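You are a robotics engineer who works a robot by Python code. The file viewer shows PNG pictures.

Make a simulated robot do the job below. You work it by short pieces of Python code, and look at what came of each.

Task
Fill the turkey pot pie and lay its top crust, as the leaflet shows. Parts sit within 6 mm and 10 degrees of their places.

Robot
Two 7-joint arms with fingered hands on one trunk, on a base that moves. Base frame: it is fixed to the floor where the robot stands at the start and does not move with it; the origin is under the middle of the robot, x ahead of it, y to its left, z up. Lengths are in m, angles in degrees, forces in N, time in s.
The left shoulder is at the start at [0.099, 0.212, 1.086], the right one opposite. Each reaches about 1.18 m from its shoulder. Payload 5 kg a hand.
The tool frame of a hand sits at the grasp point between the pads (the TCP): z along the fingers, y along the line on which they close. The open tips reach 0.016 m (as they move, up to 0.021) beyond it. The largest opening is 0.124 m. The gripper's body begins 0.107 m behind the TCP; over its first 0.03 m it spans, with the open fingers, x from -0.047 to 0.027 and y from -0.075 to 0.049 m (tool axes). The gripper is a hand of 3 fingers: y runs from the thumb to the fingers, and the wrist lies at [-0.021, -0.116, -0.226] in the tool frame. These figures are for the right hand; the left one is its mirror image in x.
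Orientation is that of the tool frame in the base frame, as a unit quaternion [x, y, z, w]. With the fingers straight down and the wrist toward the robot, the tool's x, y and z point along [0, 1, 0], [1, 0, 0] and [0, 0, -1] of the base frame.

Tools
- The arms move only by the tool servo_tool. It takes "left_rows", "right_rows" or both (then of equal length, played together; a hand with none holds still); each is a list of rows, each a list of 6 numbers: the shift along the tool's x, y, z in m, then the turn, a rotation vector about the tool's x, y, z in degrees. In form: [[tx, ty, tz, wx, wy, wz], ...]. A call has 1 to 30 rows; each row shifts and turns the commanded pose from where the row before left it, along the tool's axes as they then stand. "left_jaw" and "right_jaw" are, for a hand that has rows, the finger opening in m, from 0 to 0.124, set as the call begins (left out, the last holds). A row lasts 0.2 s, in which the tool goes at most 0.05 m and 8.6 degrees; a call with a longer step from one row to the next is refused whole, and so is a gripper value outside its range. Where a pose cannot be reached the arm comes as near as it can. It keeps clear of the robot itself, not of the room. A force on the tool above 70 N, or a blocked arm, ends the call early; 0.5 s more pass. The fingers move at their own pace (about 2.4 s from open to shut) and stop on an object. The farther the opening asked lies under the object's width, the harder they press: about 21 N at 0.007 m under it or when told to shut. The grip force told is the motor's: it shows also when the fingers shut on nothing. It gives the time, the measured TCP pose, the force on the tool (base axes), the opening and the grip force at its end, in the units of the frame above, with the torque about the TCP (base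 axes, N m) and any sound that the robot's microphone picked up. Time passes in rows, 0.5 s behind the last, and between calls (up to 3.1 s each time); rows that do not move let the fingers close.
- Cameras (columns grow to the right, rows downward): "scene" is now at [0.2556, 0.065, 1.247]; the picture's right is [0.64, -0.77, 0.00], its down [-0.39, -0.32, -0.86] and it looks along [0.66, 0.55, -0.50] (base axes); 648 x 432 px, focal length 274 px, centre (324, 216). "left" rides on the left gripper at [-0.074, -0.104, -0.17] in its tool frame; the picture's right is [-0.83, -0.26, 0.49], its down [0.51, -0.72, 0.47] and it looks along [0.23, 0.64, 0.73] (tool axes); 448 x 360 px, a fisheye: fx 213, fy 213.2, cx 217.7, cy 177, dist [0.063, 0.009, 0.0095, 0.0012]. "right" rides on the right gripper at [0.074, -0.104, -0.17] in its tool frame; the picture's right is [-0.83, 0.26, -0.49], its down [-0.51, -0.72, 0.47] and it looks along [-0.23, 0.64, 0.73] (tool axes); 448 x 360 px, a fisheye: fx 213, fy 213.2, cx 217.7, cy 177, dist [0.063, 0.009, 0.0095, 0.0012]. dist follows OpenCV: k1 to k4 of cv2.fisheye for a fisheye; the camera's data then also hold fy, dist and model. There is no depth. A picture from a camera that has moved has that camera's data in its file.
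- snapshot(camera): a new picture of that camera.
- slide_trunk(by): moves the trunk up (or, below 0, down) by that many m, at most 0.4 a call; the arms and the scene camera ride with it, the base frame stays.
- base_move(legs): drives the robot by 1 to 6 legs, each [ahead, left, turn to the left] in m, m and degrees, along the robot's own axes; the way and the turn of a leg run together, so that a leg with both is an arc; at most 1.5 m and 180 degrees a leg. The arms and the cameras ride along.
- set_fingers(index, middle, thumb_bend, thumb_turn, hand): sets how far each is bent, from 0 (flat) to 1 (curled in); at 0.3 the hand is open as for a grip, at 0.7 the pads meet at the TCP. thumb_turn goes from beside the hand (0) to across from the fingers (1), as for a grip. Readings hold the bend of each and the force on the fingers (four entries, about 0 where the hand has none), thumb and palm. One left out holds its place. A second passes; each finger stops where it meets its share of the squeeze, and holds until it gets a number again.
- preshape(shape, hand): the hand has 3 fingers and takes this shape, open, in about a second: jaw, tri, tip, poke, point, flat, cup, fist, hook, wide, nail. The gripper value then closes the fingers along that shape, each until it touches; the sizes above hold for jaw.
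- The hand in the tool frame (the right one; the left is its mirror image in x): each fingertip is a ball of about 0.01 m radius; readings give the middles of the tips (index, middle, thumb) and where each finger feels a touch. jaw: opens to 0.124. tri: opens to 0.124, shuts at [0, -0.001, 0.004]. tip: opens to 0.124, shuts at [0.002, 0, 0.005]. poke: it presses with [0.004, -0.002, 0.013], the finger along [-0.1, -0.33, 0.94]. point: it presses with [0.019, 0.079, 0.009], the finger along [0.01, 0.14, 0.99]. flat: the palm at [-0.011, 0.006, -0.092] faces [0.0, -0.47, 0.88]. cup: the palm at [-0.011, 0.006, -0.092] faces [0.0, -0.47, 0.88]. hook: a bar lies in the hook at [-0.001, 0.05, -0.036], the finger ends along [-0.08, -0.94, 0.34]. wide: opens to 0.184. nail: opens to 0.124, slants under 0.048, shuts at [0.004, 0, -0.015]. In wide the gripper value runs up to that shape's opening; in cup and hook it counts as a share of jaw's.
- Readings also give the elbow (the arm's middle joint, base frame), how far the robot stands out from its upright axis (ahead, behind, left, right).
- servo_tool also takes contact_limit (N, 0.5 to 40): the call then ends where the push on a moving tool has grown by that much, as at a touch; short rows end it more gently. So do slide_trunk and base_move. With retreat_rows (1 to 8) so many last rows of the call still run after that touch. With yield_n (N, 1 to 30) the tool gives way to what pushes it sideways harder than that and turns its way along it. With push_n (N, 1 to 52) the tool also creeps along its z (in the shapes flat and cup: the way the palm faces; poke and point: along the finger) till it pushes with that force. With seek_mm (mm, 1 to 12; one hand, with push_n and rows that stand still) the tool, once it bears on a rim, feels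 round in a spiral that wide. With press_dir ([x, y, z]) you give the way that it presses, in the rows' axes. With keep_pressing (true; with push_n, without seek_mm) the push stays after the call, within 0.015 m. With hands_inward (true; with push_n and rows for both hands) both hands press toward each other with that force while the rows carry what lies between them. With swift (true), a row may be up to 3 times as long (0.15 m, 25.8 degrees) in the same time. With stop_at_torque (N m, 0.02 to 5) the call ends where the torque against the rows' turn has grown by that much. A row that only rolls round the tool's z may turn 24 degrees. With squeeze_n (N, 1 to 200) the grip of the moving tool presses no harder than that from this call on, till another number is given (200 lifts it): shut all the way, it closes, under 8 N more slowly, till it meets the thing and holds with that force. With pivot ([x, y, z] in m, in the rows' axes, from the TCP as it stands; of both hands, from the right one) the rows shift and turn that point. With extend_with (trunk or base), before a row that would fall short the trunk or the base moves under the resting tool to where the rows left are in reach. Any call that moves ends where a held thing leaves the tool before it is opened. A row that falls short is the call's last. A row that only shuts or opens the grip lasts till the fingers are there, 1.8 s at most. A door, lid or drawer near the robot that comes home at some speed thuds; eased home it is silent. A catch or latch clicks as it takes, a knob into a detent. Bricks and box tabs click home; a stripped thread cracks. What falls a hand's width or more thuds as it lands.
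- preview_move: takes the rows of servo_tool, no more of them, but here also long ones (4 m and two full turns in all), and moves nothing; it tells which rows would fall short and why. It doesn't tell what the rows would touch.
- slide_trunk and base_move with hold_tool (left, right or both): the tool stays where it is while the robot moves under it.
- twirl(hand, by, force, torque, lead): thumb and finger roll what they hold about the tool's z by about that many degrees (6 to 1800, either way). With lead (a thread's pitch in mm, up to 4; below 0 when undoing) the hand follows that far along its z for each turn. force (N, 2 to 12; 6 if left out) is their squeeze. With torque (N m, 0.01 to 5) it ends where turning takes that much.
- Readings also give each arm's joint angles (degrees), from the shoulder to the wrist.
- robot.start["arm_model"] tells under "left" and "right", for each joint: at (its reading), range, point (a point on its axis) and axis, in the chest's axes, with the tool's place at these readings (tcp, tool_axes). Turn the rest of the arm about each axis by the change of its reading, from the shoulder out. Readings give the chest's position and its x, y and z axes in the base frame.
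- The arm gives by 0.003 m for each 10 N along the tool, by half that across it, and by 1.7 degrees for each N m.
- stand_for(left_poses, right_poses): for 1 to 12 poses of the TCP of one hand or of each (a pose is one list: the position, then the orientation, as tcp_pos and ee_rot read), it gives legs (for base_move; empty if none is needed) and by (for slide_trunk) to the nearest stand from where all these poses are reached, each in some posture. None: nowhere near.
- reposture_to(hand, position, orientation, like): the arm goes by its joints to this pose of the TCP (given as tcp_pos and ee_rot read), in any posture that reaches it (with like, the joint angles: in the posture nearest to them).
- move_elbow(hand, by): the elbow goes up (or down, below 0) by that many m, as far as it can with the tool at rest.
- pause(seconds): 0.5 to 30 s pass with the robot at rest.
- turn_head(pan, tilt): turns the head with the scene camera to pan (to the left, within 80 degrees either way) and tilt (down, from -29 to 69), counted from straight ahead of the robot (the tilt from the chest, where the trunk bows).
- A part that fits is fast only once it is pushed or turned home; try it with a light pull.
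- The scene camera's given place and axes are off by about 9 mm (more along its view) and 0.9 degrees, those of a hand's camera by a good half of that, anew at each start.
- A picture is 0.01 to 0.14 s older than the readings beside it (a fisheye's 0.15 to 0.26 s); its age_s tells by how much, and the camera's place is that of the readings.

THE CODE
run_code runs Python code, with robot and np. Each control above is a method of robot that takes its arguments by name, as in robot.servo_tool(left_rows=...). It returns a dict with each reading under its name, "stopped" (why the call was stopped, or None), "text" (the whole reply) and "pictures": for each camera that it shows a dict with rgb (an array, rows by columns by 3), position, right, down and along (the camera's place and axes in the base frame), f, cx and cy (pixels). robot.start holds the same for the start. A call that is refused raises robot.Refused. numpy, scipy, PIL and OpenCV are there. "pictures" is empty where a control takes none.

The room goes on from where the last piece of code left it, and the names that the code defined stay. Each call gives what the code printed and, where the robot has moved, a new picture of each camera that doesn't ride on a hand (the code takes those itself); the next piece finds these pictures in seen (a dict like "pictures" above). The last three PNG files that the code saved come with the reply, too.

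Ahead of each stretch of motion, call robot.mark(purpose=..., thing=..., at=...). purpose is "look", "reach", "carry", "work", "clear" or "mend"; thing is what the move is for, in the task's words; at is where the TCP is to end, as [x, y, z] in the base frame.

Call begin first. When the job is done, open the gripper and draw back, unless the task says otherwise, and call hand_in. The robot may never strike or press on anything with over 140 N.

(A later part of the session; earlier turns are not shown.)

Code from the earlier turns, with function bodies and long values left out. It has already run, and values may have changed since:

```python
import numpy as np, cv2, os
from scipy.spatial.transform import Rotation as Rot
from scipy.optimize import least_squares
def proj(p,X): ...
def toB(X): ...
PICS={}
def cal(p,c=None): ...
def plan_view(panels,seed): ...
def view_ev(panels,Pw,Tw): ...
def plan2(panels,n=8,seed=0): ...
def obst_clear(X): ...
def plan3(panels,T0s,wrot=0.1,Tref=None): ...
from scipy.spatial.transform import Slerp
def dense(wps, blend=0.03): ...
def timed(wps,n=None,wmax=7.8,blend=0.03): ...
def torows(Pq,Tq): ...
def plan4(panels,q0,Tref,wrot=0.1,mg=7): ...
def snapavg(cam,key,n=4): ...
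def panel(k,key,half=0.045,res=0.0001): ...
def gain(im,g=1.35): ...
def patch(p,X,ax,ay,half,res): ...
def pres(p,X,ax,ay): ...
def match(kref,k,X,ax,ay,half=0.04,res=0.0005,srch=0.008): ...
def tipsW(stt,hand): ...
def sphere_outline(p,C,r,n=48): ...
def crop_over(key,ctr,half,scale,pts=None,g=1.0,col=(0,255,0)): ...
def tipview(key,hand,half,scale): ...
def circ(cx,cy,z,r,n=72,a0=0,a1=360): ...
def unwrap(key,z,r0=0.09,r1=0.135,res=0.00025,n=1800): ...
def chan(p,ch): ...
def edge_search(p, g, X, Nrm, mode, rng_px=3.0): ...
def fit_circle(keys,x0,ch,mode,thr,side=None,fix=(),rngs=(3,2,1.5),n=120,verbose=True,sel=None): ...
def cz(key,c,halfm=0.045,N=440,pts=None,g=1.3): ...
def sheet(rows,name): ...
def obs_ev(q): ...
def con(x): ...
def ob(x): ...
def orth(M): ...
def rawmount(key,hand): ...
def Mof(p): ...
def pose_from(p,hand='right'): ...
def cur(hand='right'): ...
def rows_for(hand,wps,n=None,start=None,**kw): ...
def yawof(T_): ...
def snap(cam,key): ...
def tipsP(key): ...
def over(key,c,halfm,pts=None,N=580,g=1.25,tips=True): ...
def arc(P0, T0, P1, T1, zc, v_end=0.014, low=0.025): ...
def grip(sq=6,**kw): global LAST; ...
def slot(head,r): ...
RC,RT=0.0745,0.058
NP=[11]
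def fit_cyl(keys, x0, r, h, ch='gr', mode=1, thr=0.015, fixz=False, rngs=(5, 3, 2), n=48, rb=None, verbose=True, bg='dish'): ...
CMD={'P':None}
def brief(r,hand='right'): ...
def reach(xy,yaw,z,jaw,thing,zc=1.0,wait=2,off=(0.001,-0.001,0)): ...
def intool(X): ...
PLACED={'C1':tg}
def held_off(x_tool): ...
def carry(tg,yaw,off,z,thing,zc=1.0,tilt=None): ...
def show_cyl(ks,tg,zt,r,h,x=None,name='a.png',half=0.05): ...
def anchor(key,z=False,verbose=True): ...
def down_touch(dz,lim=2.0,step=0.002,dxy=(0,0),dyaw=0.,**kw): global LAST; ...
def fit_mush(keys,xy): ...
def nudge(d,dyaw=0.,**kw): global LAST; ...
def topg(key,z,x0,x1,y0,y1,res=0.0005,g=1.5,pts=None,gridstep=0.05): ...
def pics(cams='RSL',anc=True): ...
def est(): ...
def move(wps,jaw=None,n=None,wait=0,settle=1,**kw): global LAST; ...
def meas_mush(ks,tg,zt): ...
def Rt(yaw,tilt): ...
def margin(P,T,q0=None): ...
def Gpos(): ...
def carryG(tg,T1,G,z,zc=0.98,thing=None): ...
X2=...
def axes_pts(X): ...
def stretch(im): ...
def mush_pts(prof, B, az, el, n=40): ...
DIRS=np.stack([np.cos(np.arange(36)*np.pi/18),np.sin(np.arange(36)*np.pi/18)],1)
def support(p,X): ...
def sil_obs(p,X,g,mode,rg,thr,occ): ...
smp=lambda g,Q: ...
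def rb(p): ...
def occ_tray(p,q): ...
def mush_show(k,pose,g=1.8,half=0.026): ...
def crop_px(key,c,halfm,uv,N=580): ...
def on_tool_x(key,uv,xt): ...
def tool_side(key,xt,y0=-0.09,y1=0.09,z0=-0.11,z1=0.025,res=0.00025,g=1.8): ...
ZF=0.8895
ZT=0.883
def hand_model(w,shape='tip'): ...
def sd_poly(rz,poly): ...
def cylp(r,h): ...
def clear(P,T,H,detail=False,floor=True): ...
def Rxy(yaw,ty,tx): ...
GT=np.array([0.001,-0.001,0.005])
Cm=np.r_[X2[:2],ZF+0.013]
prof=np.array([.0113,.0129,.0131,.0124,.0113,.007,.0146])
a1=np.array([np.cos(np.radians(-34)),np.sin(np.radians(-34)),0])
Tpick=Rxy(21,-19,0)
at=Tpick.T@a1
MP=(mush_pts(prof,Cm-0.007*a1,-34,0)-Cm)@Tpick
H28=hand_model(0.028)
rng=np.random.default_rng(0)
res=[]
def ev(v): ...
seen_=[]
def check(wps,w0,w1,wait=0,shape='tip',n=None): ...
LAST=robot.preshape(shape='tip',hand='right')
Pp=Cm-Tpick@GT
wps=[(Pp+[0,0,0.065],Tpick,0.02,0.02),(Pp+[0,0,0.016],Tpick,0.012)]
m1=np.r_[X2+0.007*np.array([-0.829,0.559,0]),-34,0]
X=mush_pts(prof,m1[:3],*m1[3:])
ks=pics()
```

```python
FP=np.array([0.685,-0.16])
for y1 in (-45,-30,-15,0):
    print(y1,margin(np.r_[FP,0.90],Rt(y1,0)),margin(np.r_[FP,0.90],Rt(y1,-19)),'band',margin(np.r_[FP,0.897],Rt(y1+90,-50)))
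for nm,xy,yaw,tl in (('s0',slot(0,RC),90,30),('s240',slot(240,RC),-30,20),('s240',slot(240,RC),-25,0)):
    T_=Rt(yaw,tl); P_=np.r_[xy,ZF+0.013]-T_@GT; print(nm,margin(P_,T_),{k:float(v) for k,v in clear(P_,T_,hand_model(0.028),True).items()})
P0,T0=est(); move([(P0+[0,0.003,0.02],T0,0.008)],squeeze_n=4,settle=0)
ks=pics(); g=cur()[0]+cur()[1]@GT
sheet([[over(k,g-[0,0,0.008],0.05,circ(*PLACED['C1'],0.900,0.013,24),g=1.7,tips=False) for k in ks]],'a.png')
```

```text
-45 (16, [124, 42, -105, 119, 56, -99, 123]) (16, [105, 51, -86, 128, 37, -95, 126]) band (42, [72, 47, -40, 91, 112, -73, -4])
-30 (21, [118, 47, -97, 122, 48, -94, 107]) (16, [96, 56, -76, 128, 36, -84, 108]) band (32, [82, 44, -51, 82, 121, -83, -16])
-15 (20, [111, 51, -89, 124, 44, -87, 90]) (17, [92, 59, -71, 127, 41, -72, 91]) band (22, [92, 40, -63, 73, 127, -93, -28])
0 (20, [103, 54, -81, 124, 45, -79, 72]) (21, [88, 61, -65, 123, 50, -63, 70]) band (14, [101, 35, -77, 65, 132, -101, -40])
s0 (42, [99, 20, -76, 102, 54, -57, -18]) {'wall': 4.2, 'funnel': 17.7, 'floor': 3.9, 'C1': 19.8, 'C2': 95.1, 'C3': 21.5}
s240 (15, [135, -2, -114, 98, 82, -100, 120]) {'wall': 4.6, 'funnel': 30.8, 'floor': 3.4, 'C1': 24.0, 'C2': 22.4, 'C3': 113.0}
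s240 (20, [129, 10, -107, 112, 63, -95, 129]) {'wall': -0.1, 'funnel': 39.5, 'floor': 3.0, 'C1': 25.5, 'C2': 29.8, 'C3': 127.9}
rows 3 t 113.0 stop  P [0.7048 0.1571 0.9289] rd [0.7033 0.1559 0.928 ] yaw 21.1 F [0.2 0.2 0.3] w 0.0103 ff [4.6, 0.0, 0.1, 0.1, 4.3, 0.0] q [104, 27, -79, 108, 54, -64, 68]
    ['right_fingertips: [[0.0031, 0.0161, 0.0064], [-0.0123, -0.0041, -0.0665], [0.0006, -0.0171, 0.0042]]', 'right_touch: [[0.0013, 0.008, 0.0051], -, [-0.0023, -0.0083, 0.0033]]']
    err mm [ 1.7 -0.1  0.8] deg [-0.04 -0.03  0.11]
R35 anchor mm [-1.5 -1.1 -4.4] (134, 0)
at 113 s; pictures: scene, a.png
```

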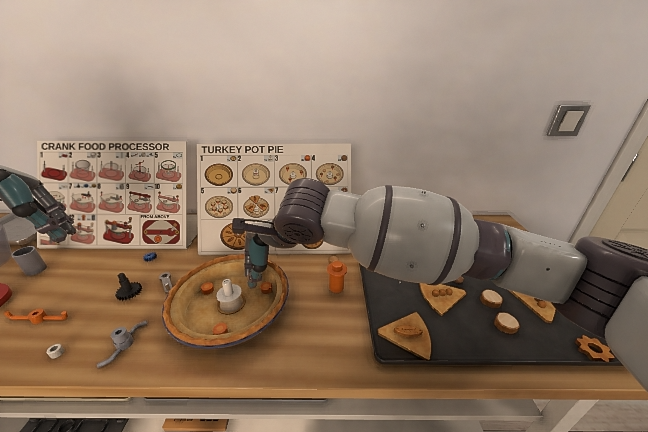

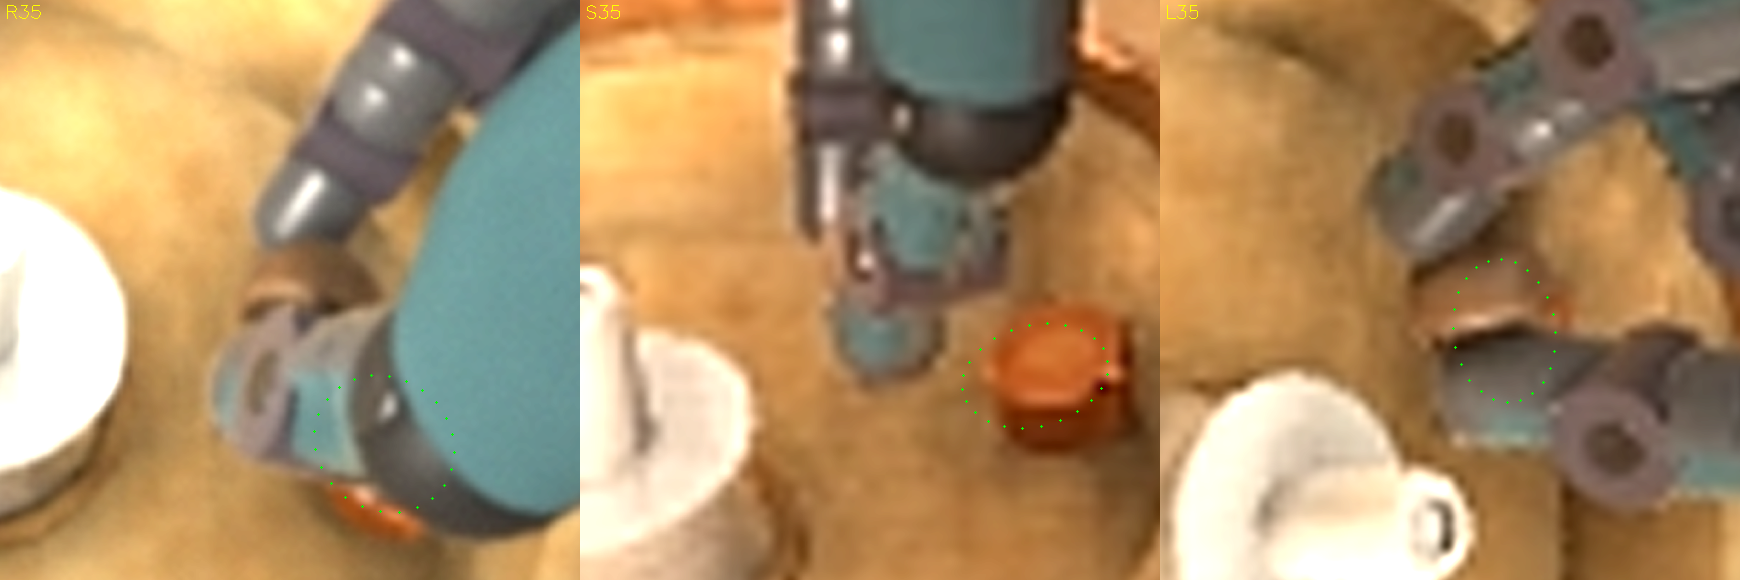

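```python
T1_=Rt(-25,-10); P1_=np.r_[FP,ZT+0.013+0.008]-T1_@GT; P0,T0=est()
robot.mark(purpose='mend',thing='the dropped mushroom',at=toB(P1_-[0,0,0.008]).tolist())
Tm=Slerp([0,1],Rot.from_matrix([T0,T1_]))
move([(np.r_[P0[:2],0.968],T0,0.025,0.02),(np.array([0.65,-0.03,0.968]),Tm(0.55).as_matrix(),0.04,0.08),(np.r_[P1_[:2],0.955],T1_,0.04,0.03),(P1_,T1_,0.015)],settle=0)
if LAST['stopped'] is None:
    down_touch(0.011,step=0.0028)
ks=pics(anc=False); g=cur()[0]+cur()[1]@GT; print(g)
anchor(ks[1]); anchor(ks[2])
xc=fit_cyl(ks[1:],np.r_[PLACED['C1'],0.900],0.013,0.011,fixz=True); print('C1 err',(xc[:2]-PLACED['C1'])*1000)
cs=np.vstack([circ(*PLACED['C1'],0.900,0.013,24),circ(*PLACED['C1'],0.888,0.013,24)])
sheet([[over(k,g,0.04,None,g=1.7,tips=False) for k in ks[:2]],[over(k,np.r_[PLACED['C1'],0.9],0.04,cs,tips=False) for k in ks[1:]]],'a.png')
```

```text
rows 14 t 116.2 stop  P [ 0.6846 -0.1625  0.9085] rd [ 0.6851 -0.1632  0.9076] yaw -25.1 F [ 0.   0.5 -0.4] w 0.0093 ff [4.7, 0.0, 0.1, 0.0, 4.3, 0.1] q [103, 54, -80, 126, 42, -88, 99]
    ['right_fingertips: [[0.0031, 0.0161, 0.0064], [-0.0123, -0.0041, -0.0665], [0.001, -0.0169, 0.004]]', 'right_touch: [[0.0012, 0.0076, 0.0051], -, [-0.0005, -0.0077, 0.0041]]']
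    err mm [-0.6 -0.4 -0.3] deg [ 0.15  0.24 -0.08]
t 117.7 stop stopped in row 4 (right hand): the force on the tool changed P [ 0.6849 -0.1626  0.9009] rd [ 0.6835 -0.1631  0.9013] yaw -25.0 F [-0.1  0.5  1.1] w 0.0089 ff [5.0, 0.0, 0.0, 0.0, 4.5, 0.0] q [102, 54, -80, 126, 41, -88, 99]
    ['right_fingertips: [[0.0031, 0.0161, 0.0064], [-0.0123, -0.0041, -0.0665], [0.001, -0.0169, 0.004]]', 'right_touch: [[0.0002, 0.0086, 0.0052], -, [-0.0009, -0.008, 0.0035]]']
[ 0.6847 -0.1605  0.8962]
S36 anchor mm [-5.4 -3.2 -0. ] (94, 0)
L36 anchor mm [-0.3  1.7 -0. ] (101, 0)
[0.6992 0.1242 0.9   ] {'S36': (48, -0.2, 0.2), 'L36': (46, -0.49, 0.49)}
C1 err [ 0.9784 -6.1011]
at 118 s; pictures: scene, a.png
```

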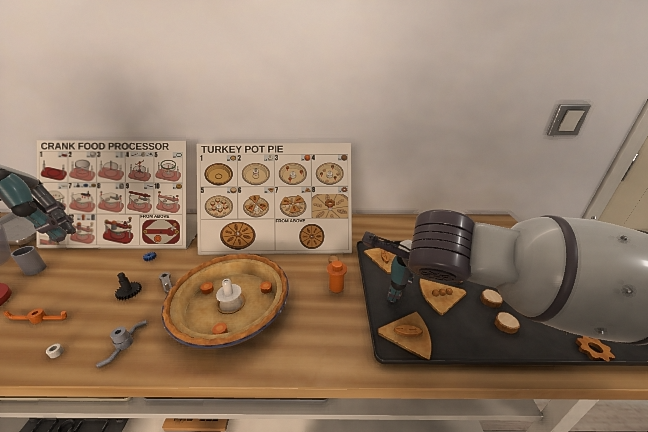

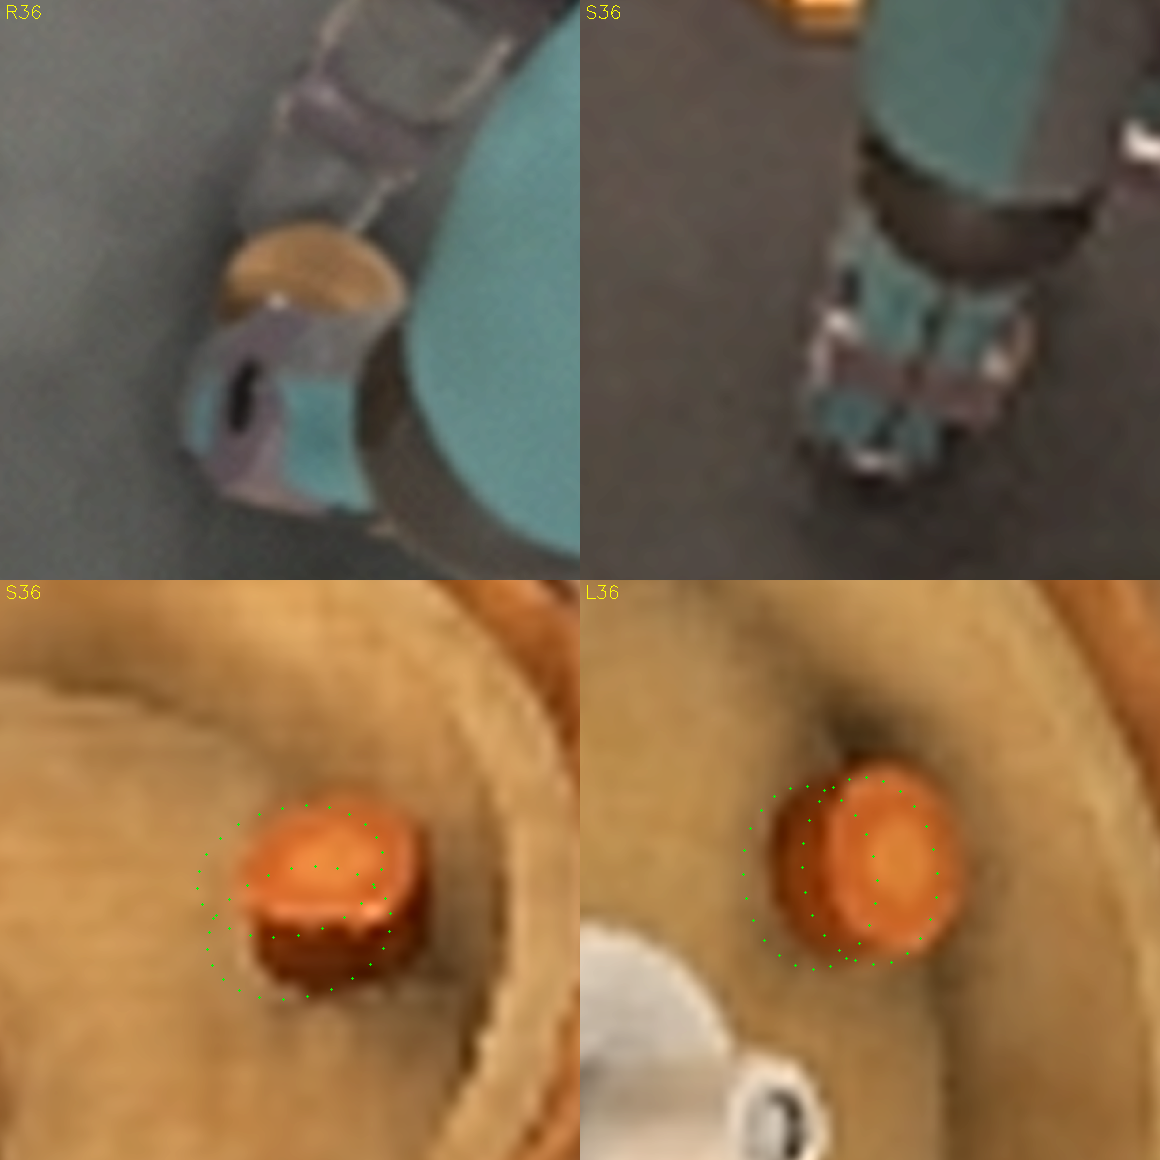

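```python
def pics(cams='RSL',anc=True):
    NP[0]+=1; ks=[]
    for c in cams:
        k='%s%d'%(c,NP[0]); snap({'R':'right','S':'scene','L':'left'}[c],k); ks.append(k)
        if c=='R' and anc:
            d=anchor(k,verbose=False); print(k,'anchor mm',(d*1000).round(1),PICS[k]['anch'])
        elif c!='R':
            if c=='L': PICS[k]['position']=PICS[k]['position']+[0.0012,0.0025,0]
            p0=PICS[k]['position'].copy(); d=anchor(k,verbose=False)
            if PICS[k]['anch'][0]<50: PICS[k]['position']=p0
            else: print(k,(d[:2]*1000).round(1),end=' ')
    return ks
NP[0]=40
Cw=np.r_[g[:2],ZT+0.013]; aw=np.array([np.cos(np.radians(-25)),np.sin(np.radians(-25)),0])
T2_=Rt(65,-50); Pb=Cw-0.001*aw-T2_@GT; P0,T0=est()
robot.mark(purpose='mend',thing='the dropped mushroom',at=toB(Pb).tolist())
move([(P0+[0,0,0.034],T0,0.014,0.008),(Pb+[0,0,0.04],T2_,0.02,0.012),(Pb+[0,0,0.02],T2_,0.01)],jaw=0.031,wait=2)
ks=pics(anc=False)
pose=np.r_[Cw-0.0073*aw-[0,0,0.001],-25,0]
sheet([[mush_show(ks[0],pose,half=0.04),mush_show(ks[1],pose,half=0.04),over(ks[0],Cw,0.04,None,g=1.8,tips=False)]],'a.png')
```

```text
rows 22 t 123.3 stop  P [ 0.6882 -0.1604  0.9185] rd [ 0.6886 -0.1621  0.9193] yaw 65.1 F [ 0.7 -1.   0. ] w 0.0335 ff [0.1, 0.1, 0.0, 0.1, 0.0, 0.0] q [93, 46, -64, 79, 130, -84, -21]
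    ['right_fingertips: [[0.0022, 0.0256, 0.0049], [-0.0128, -0.0038, -0.057], [0.0002, -0.0271, 0.0034]]']
    err mm [-0.1  0.7  0. ] deg [0.25 0.1  0.12]
S41 [-0.4  0.2] L41 [-1.   2.3]
at 123 s; pictures: scene, a.png
```

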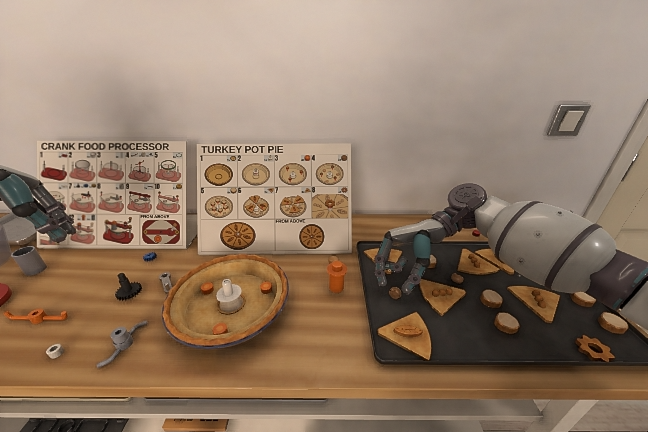

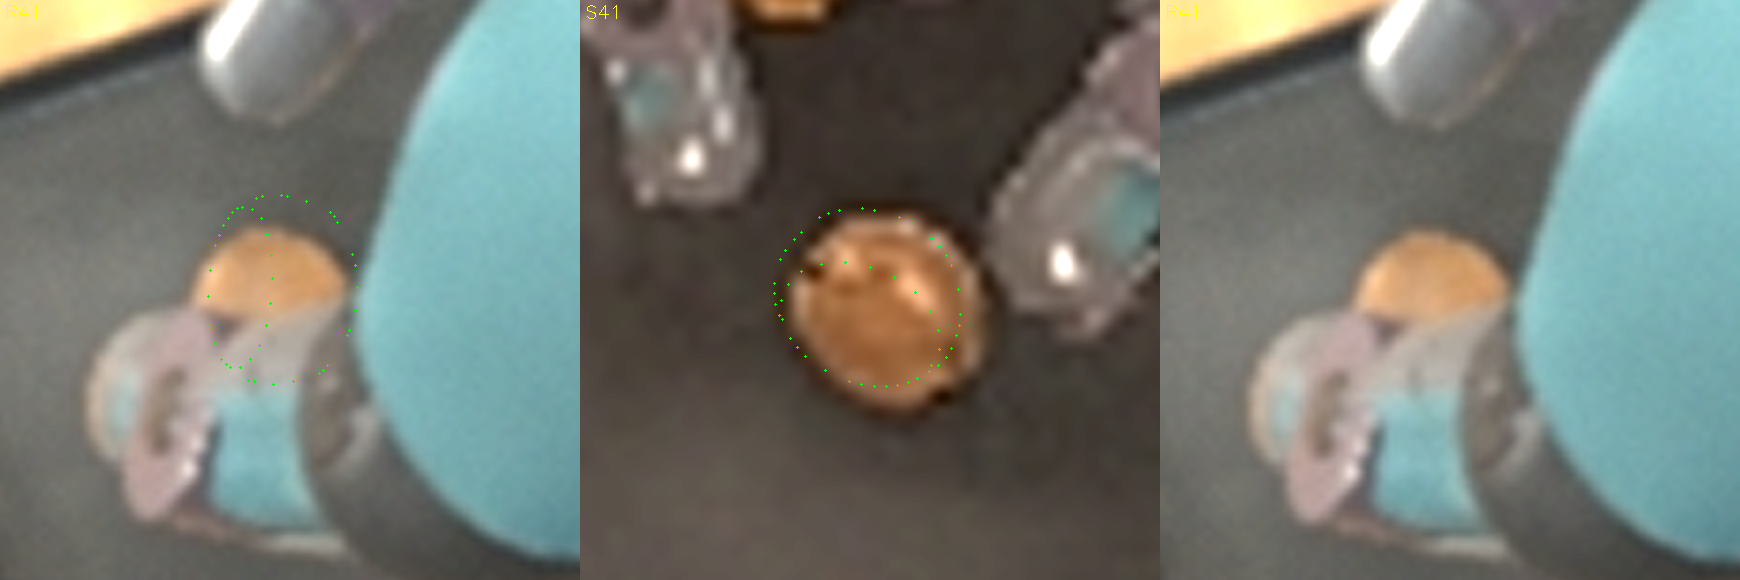

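```python
def occ_tray2(p,q):
    lum=p['rgb'].astype(np.float32).mean(2); bg=np.percentile(lum,30)
    o=smp(lum,q+3*DIRS); return (smp(rb(p),q+3*DIRS)<0.25)&(o<np.median(o)*1.25)
def fit_mush_pose(keys,pose,zfloor=0.882,fix_el=True,rgs=(6,4,2,2),occ=occ_tray2,infl=0.0006,sig_el=6.):
    pose=np.array(pose,float); pr=prof+np.r_[[infl]*6,0]; el0=pose[4]; az0=pose[3]
    for rg in rgs:
        D=[]
        for k in keys:
            p=cal(PICS[k]); s,ok=sil_obs(p,mush_pts(pr,pose[:3],*pose[3:]),rb(p),-1,rg if k[0]=='R' else max(rg//2,1.5),0.015,occ); D.append((p,s,ok))
        def f(y,split=False):
            X=mush_pts(pr,y[:3],*y[3:]); o=[(support(p,X)[0]-s)[ok] for p,s,ok in D]
            return o if split else np.concatenate(o+[[(X[:,2].min()+infl-zfloor)/0.0005,(y[4]-el0)/sig_el,(y[3]-az0)/20]])
        pose=least_squares(f,pose,loss='soft_l1',f_scale=0.5,x_scale=[.001,.001,.001,5,5],diff_step=1e-4).x
    print(pose.round(4),[(len(e),round(float(np.abs(e).mean()),2)) for e in f(pose,True) if len(e)]); return pose
def axis_of(pose): return np.array([np.cos(np.radians(pose[4]))*np.cos(np.radians(pose[3])),np.cos(np.radians(pose[4]))*np.sin(np.radians(pose[3])),np.sin(np.radians(pose[4]))])
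snapavg('scene','S41b',6); anchor('S41b')
pose2=fit_mush_pose(['R41','S41b'],pose+[-0.002,-0.004,0,0,0])
p3=fit_mush_pose(['S41b'],pose2); 
print('band centre',pose2[:3]+0.0058*axis_of(pose2),'G',cur()[0]+cur()[1]@GT)
sheet([[mush_show('R41',pose2,half=0.03),mush_show('S41b',pose2,half=0.03)]],'a.png')
```

```text
S41b anchor mm [-0.3  0.2  0. ] (94, 0)
[  0.6757  -0.1582   0.8928 -44.0589  -1.5001] [(16, 0.35), (31, 0.42)]
[  0.6733  -0.1564   0.8952 -38.8185  -1.1055] [(30, 0.31)]
band centre [ 0.6798 -0.1622  0.8927] G [ 0.6837 -0.1594  0.916 ]
at 123 s; pictures: a.png
```

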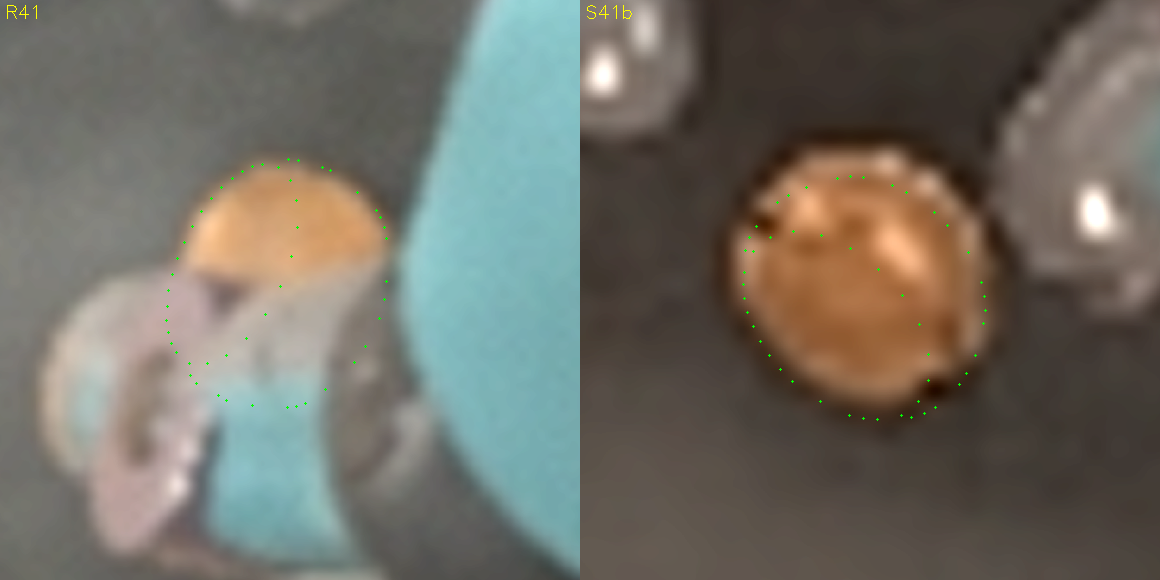

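```python
def fit_mush_pose(keys,pose,zfloor=0.882,rgs=(6,4,2,2),occ=occ_tray2,infl=0.0002,sig_el=6.,sig_az=20.):
    pose=np.array(pose,float); pr=prof+np.r_[[infl]*6,0]; el0=pose[4]; az0=pose[3]
    for rg in rgs:
        D=[]
        for k in keys:
            p=cal(PICS[k]); s,ok=sil_obs(p,mush_pts(pr,pose[:3],*pose[3:]),chan(p,'r'),-1,rg if k[0]=='R' else max(rg//2,1.5),0.015,occ); D.append((p,s,ok))
        def f(y,split=False):
            X=mush_pts(pr,y[:3],*y[3:]); o=[(support(p,X)[0]-s)[ok] for p,s,ok in D]
            return o if split else np.concatenate(o+[[(X[:,2].min()+infl-zfloor)/0.0005,(y[4]-el0)/sig_el,(y[3]-az0)/sig_az]])
        pose=least_squares(f,pose,loss='soft_l1',f_scale=0.5,x_scale=[.001,.001,.001,5,5],diff_step=1e-4).x
    print(pose.round(4),[(len(e),round(float(np.abs(e).mean()),2)) for e in f(pose,True) if len(e)]); return pose
pa=fit_mush_pose(['R41','S41b'],pose+[-0.002,-0.004,0,0,0])
pb=fit_mush_pose(['R41','S41b'],pose+[-0.002,-0.004,0,0,0],sig_az=0.5)
for q_ in (pa,pb): print('band centre',q_[:3]+0.0058*axis_of(q_))
sheet([[mush_show('R41',q_,half=0.025),mush_show('S41b',q_,half=0.025)] for q_ in (pa,pb)],'a.png')
```

```text
[  0.676   -0.1587   0.8963 -50.4853 -12.0403] [(21, 0.53), (32, 0.59)]
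[  0.6756  -0.1616   0.8946 -24.9984  -1.1824] [(18, 0.65), (32, 0.54)]
band centre [ 0.6796 -0.1631  0.8951]
band centre [ 0.6809 -0.164   0.8945]
at 123 s; pictures: a.png
```

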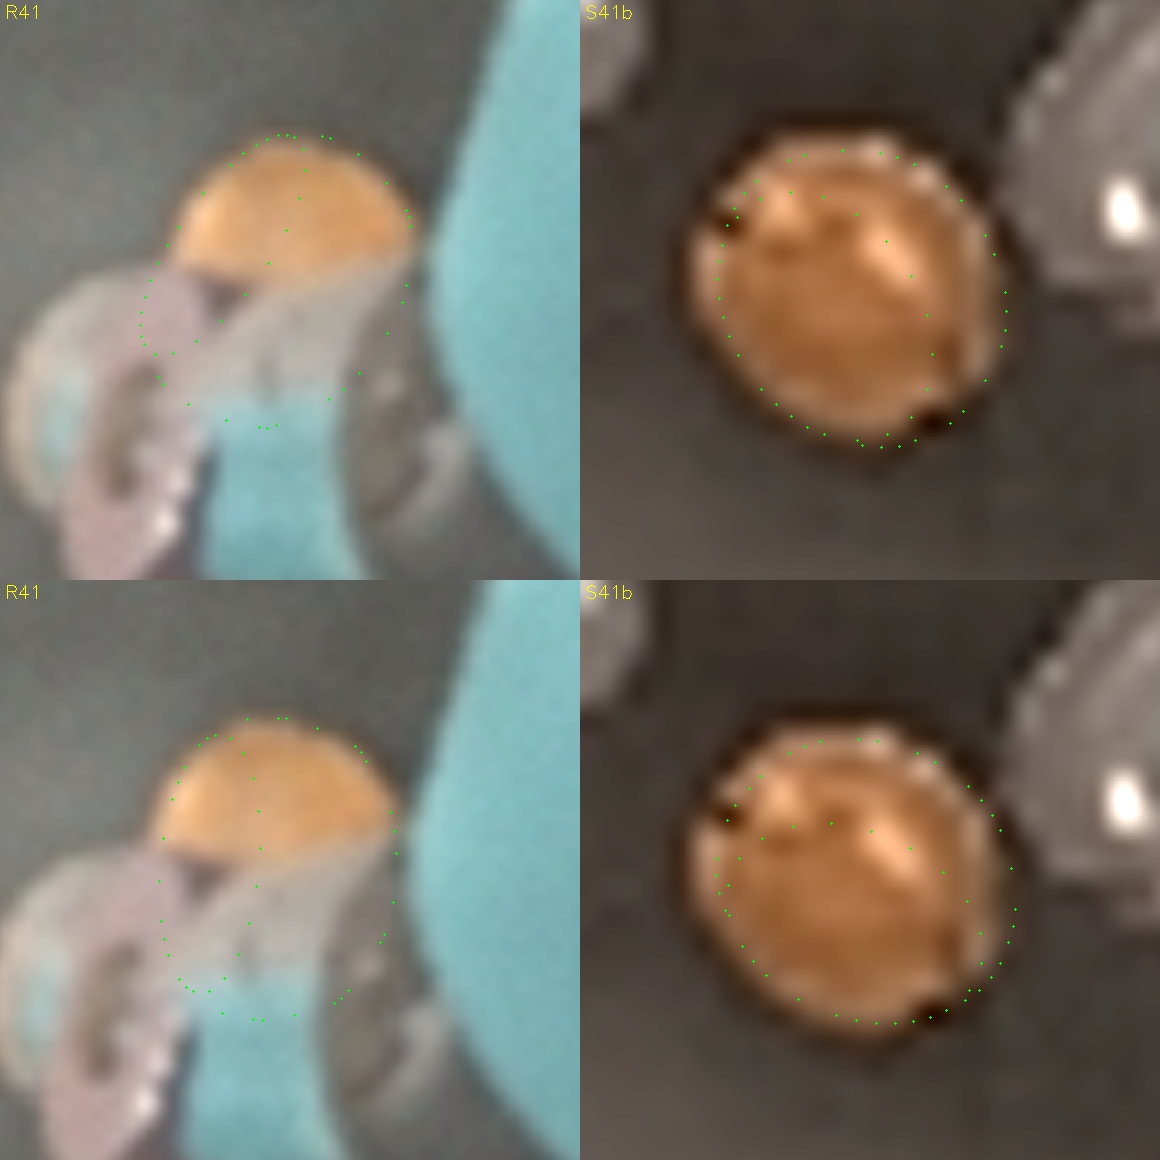

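```python
def down_touch(dz,lim=2.0,step=0.002,dxy=(0,0),dyaw=0.,about=None,**kw):
    global LAST
    P0,T0=est(); n=int(np.ceil(dz/step)); Pq=[P0];Tq=[T0]; about=np.zeros(3) if about is None else np.array(about)
    for i in range(n):
        f=min((i+1)/min(2,n),1); T_=Rot.from_euler('z',dyaw*f,degrees=True).as_matrix()@T0
        Pq.append(P0+T0@about-T_@about+np.r_[np.array(dxy)*f,-dz*(i+1)/n]); Tq.append(T_)
    LAST=robot.servo_tool(right_rows=torows(Pq,Tq),contact_limit=lim,**kw); brief(LAST)
    CMD['P']=Pq[-1].copy(); CMD['T']=Tq[-1].copy(); CMD['zfree']=True
down_touch(0.020,step=0.004,dxy=(-0.0032,-0.0036),dyaw=-6,about=GT)
ks=pics('RS',anc=False); g=cur()[0]+cur()[1]@GT; print(g)
pa=fit_mush_pose(ks,np.r_[0.6756,-0.160,0.895,-32,0],sig_az=8); print('band centre in tool',intool(pa[:3]+0.0058*axis_of(pa)))
sheet([[over(k,g,0.04,None,g=1.8) for k in ks]+[mush_show(ks[0],pa,half=0.04)]],'a.png')
```

```text
t 124.7 stop  P [ 0.6844 -0.1643  0.8995] rd [ 0.6842 -0.165   0.8985] yaw 58.9 F [-0.2 -0.7  1. ] w 0.0336 ff [0.0, 0.0, 0.1, 0.0, 1.1, 0.1] q [91, 48, -65, 82, 129, -77, -19]
    ['right_fingertips: [[0.0022, 0.0256, 0.0049], [-0.0128, -0.0038, -0.057], [0.0008, -0.0267, 0.003]]', 'right_touch: [-, -, [-0.008, -0.0289, 0.0148]]']
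S42 [-0.4  0.3] [ 0.68   -0.1629  0.8971]
[  0.6751  -0.1597   0.8952 -40.585    0.2115] [(25, 0.22), (20, 0.49)]
band centre in tool [-0.0004 -0.0018  0.0063]
at 125 s; pictures: scene, a.png
```

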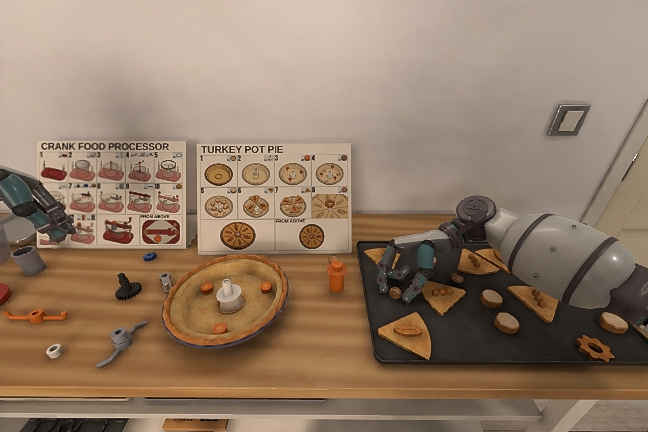

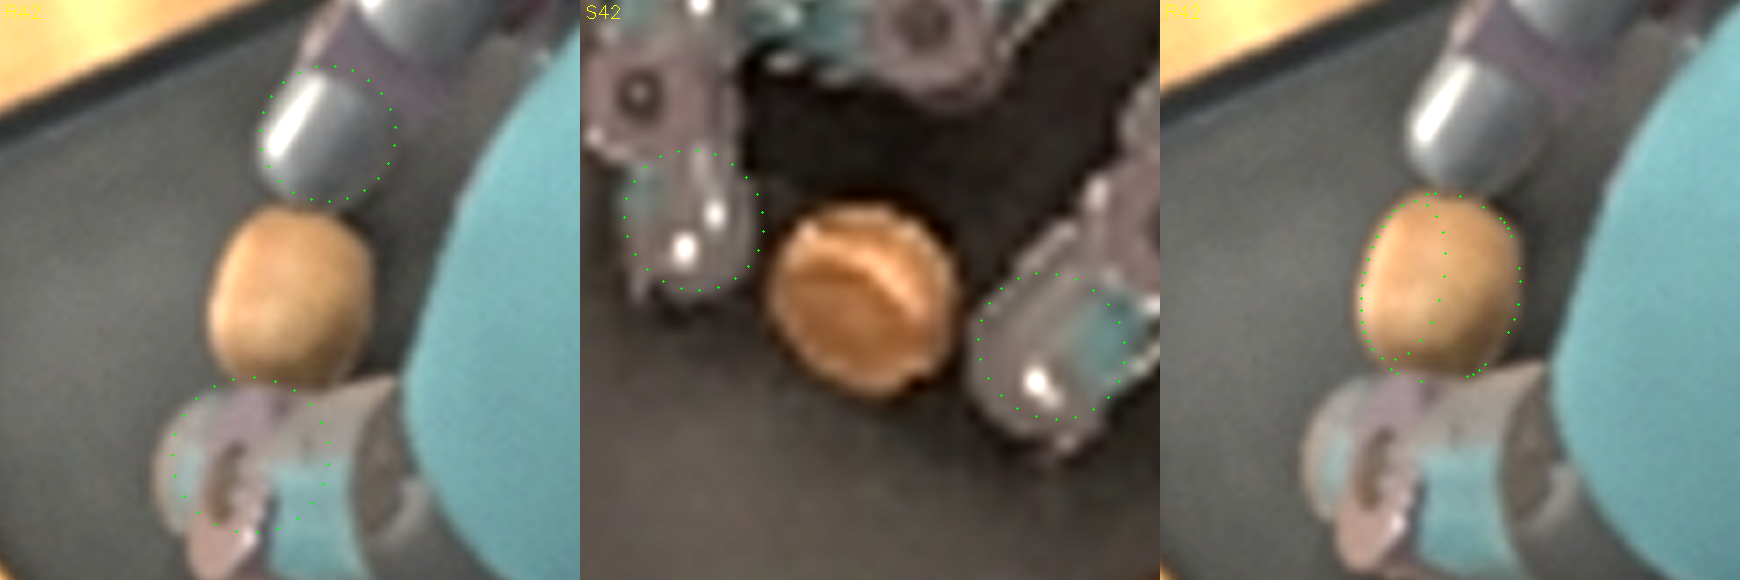

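```python
def nudge(d,dyaw=0.,about=None,**kw):
    global LAST
    P0,T0=est(); d=np.r_[d,0][:3]; T1=Rot.from_euler('z',dyaw,degrees=True).as_matrix()@T0; about=np.zeros(3) if about is None else np.array(about)
    P1=P0+d+T0@about-T1@about
    LAST=robot.servo_tool(right_rows=torows([P0,P1],[T0,T1]),**kw); brief(LAST); CMD['P']=P1; CMD['T']=T1
nudge([0,0,0.0003],dyaw=-7,about=GT)
grip(3)
ks=pics('RS',anc=False); g=cur()[0]+cur()[1]@GT; print(g)
pa=fit_mush_pose(ks,pa,sig_az=8); print('band centre in tool',intool(pa[:3]+0.0058*axis_of(pa)),'axis in tool',cur()[1].T@axis_of(pa))
sheet([[over(k,g,0.04,None,g=1.8) for k in ks]+[mush_show(ks[0],pa,half=0.04)]],'a.png')
```

```text
t 125.4 stop  P [ 0.685  -0.1658  0.8998] rd [ 0.6844 -0.1675  0.8993] yaw 52.1 F [-0.2 -1.   1.4] w 0.0331 ff [0.1, 0.0, 0.0, 0.0, 0.8, 0.0] q [89, 52, -64, 87, 128, -70, -15]
    ['right_fingertips: [[0.0022, 0.0256, 0.0049], [-0.0128, -0.0038, -0.057], [-0.0002, -0.0255, 0.0033]]', 'right_touch: [-, -, [-0.0075, -0.028, 0.015]]']
t 126.8 stop  P [ 0.6849 -0.1649  0.8989] rd [ 0.6843 -0.168   0.8995] yaw 52.0 F [ 0.4  0.2 -0.2] w 0.0244 ff [2.6, 0.1, 0.0, 0.1, 2.9, 0.1] q [89, 52, -64, 87, 128, -70, -15]
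    ['right_mean force: [-0.12, 0.04, 0.03]', 'right_fingertips: [[0.0022, 0.0212, 0.005], [-0.0124, -0.0037, -0.0632], [0.0005, -0.0206, 0.0032]]', 'right_touch: [[0.002, 0.013, 0.0046], -, [-0.0007, -0.0133, 0.0049]]']
S43 [-0.3  0.2] [ 0.6808 -0.1629  0.8964]
[  0.6756  -0.1585   0.8949 -38.9871   1.7645] [(21, 0.3), (21, 0.32)]
band centre in tool [ 0.0006 -0.0008  0.0066] axis in tool [-0.617  -0.0167 -0.7868]
at 127 s; pictures: scene, a.png
```

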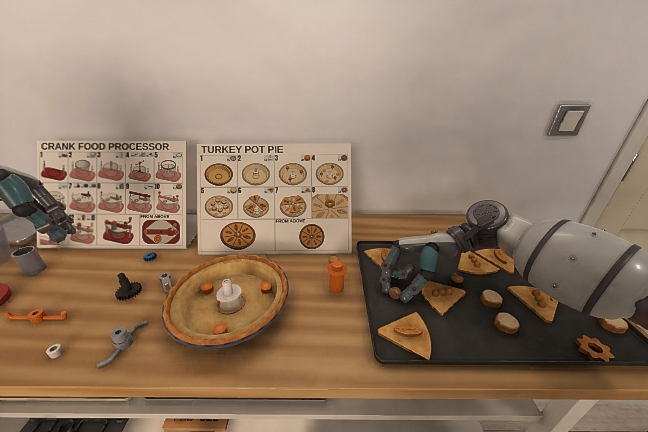

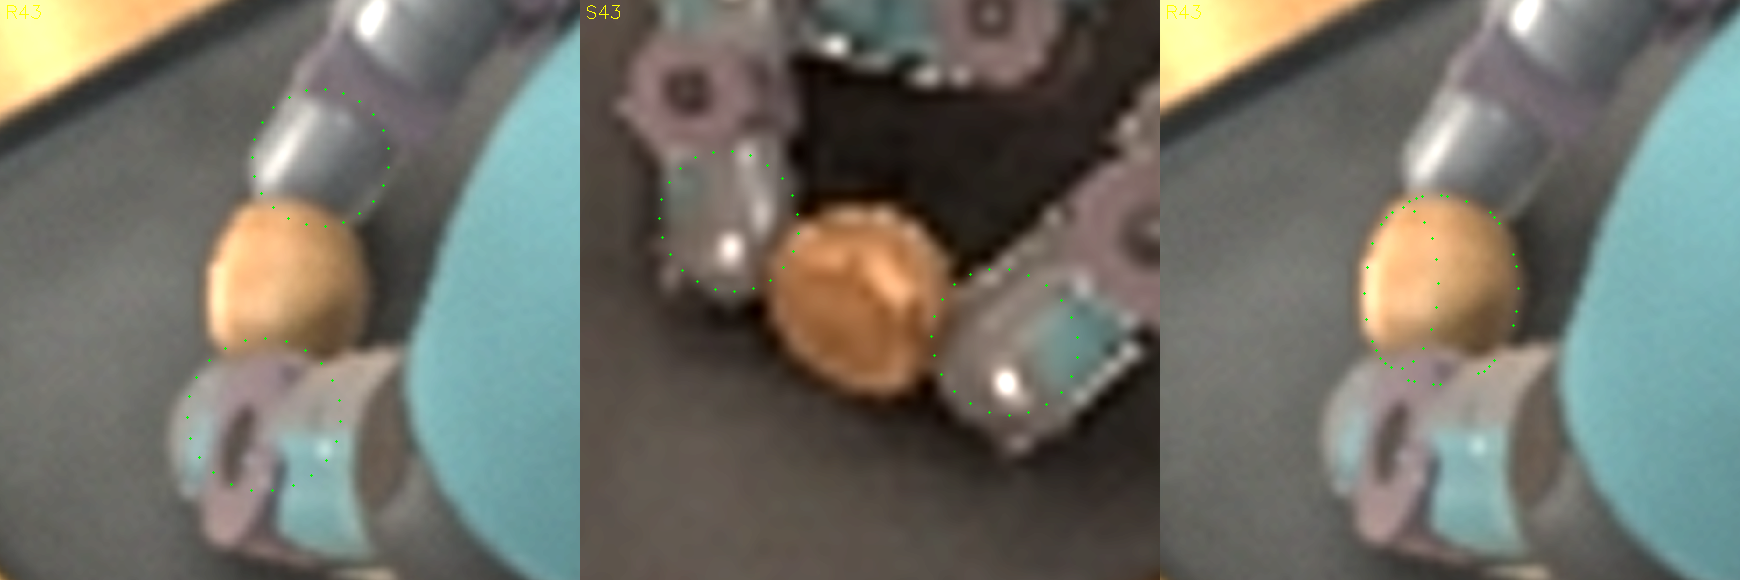

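```python
def gwp(G,T_,v,bl=None,Gt=None):
    Gt=GT if Gt is None else Gt
    w=(np.array(G)-T_@Gt,T_,v); return w if bl is None else w+(bl,)
g=est()[0]+est()[1]@GT
tg=slot(0,RC)
robot.mark(purpose='mend',thing='the dropped mushroom',at=toB(np.r_[tg,ZF+0.013]-Rt(90,30)@GT).tolist())
move([gwp(g+[0,0,0.008],Rt(52,-46),0.006,0.003),gwp(g+[0,0,0.022],Rt(75,30),0.02)],settle=0)
ks=pics('RS',anc=False); g=cur()[0]+cur()[1]@GT; print(g)
cI=proj(cal(PICS['R43']),PICS['R43']['pose'][0]+PICS['R43']['pose'][1]@GT)[0]
sheet([[crop_over(k,cI,29,10,None,1.5) for k in ('R43',ks[0])]+[over(ks[1],g,0.04,None,g=1.8)]],'a.png')
```

```text
rows 14 t 130.0 stop  P [ 0.6795 -0.1612  0.9236] rd [ 0.679  -0.1635  0.9231] yaw 75.1 F [-0.5  0.5  0.8] w 0.0217 ff [2.4, 0.0, 0.1, 0.1, 2.4, 0.0] q [95, 62, -70, 126, 61, -52, -19]
    ['right_fingertips: [[0.0017, 0.02, 0.0048], [-0.0127, -0.0041, -0.0639], [0.0006, -0.0222, 0.0035]]', 'right_touch: [[0.0009, 0.0118, 0.0055], -, [-0.0011, -0.0128, 0.0039]]']
    err mm [0.4 1.1 0.1] deg [ 0.05 -0.29  0.15]
S44 [-0.4  0.2] [ 0.6809 -0.1626  0.9188]
at 130 s; pictures: scene, a.png
```

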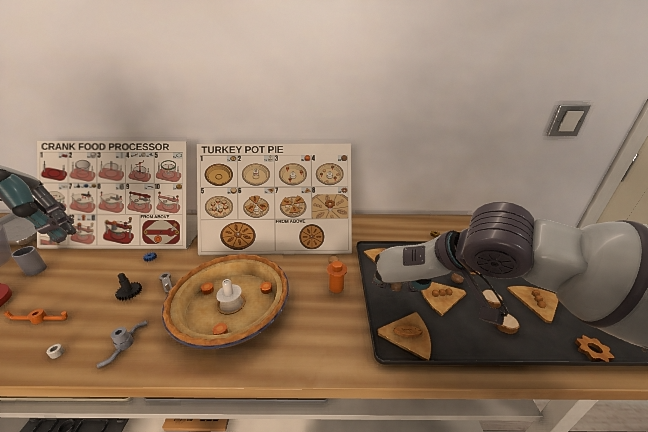

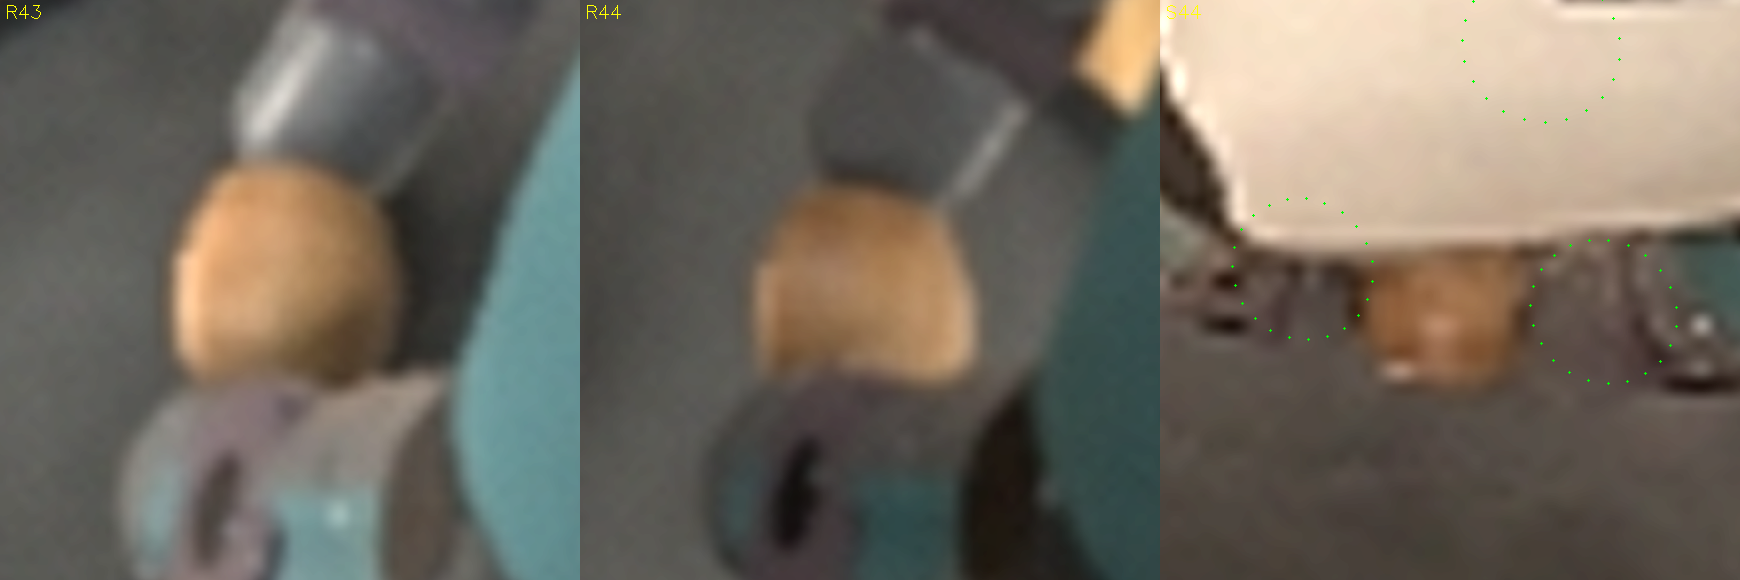

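```python
def fit_in_hand(key,B,a,rgs=(5,3,2,2)):
    p=cal(PICS[key]); Pw,Tw=PICS[key]['pose']; aw=Tw@a; pose=np.r_[Pw+Tw@B,np.degrees(np.arctan2(aw[1],aw[0])),np.degrees(np.arcsin(aw[2]))]
    def topose(y):
        Bt=y[:3]; at_=Rot.from_rotvec(y[3:]).apply(a); aw=Tw@at_; return np.r_[Pw+Tw@Bt,np.degrees(np.arctan2(aw[1],aw[0])),np.degrees(np.arcsin(aw[2]))],at_
    y=np.r_[B,0,0,0]
    for rg in rgs:
        po,_=topose(y); s,ok=sil_obs(p,mush_pts(prof,po[:3],*po[3:]),rb(p),-1,rg,0.015,lambda p,q:(np.abs(DIRS[:,0])>0.45)|(DIRS[:,1]<0))
        def f(y):
            po,at_=topose(y); X=mush_pts(prof+np.r_[[.0006]*6,.0006],po[:3],*po[3:]); c=y[:3]+0.0058*at_
            return np.r_[(support(p,X)[0]-s)[ok],y[3:]/0.5,(c-(B+0.0058*a))/0.003,(c[1]+0.001)/0.0007]
        y=least_squares(f,y,loss='soft_l1',f_scale=0.5,x_scale=[.001]*3+[.1]*3).x
    po,at_=topose(y); print(key,'band centre',(y[:3]+0.0058*at_).round(4),'axis',at_.round(3),'turn',np.degrees(y[3:]).round(1)); return po
a0=np.array([-0.617,-0.0167,-0.7868]); B0=np.array([0.0006,-0.0008,0.0066])-0.0058*a0
p43=fit_in_hand('R43',B0,a0); p44=fit_in_hand('R44',B0,a0)
sheet([[mush_show('R43',p43,g=1.5),mush_show('R44',p44,g=1.8)]],'a.png')
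```

```text
R43 band centre [ 0.0009 -0.0007  0.0069] axis [-0.581 -0.104 -0.808] turn [-3.6 -2.3  3.6]
R44 band centre [-0.0013 -0.001   0.0105] axis [-0.613  0.095 -0.784] turn [ 5.2 -0.1 -3.8]
at 130 s; pictures: a.png
```

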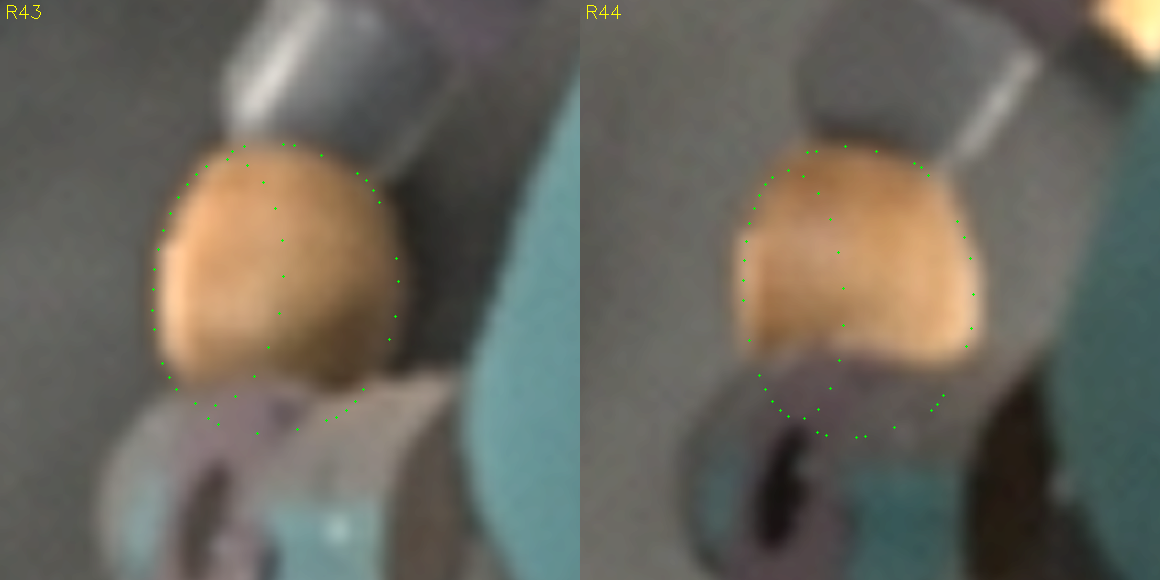

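```python
Gm=np.array([0.0007,-0.001,0.0048]); T3_=Rt(90,32); g=est()[0]+est()[1]@Gm
wps=[gwp([0.675,-0.10,0.945],Rt(80,30),0.03,0.03,Gm),gwp([0.68,0.0,0.955],Rt(85,31),0.035,0.05,Gm),gwp([tg[0]-0.004,tg[1],0.955],T3_,0.035,0.025,Gm),gwp(np.r_[tg-[0.0005,0],ZF+0.013+0.008],T3_,0.015,None,Gm)]
check(wps,0.021,0.021)
move(wps,squeeze_n=2,settle=0)
ks=pics(); g=cur()[0]+cur()[1]@Gm; print(g,tg)
pts=np.vstack([circ(*tg,g[2]-0.002,0.013,24),circ(*tg,g[2]-0.008,0.0113,24)])
sheet([[over(k,np.r_[tg,g[2]],0.05,pts,tips=False,g=1.5) for k in ks]],'a.png')
```

```text
rows 15 {'wall': 7.8, 'funnel': 23.1, 'floor': 11.7, 'C1': 25.6, 'C2': 97.1, 'C3': 26.5}
rows 15 t 133.5 stop  P [0.7355 0.1958 0.9131] rd [0.7354 0.1946 0.914 ] yaw 90.1 F [-0.1 -0.  -0.5] w 0.0212 ff [1.9, 0.0, 0.1, 0.0, 2.0, 0.0] q [101, 20, -78, 103, 52, -57, -17]
    ['right_fingertips: [[0.0017, 0.02, 0.0048], [-0.013, -0.0039, -0.0631], [0.0006, -0.0222, 0.0035]]', 'right_touch: [[0.0005, 0.0116, 0.0053], -, [0.0, -0.0131, 0.0037]]']
    err mm [ 2.5 -0.  -1.8] deg [-0.1  -0.22  0.08]
R45 anchor mm [-4.2 -0.7 -1.3] (105, 7)
L45 [-1.1  3. ] [0.7375 0.1948 0.9087] [0.7355 0.1948]
at 133 s; pictures: scene, a.png
```

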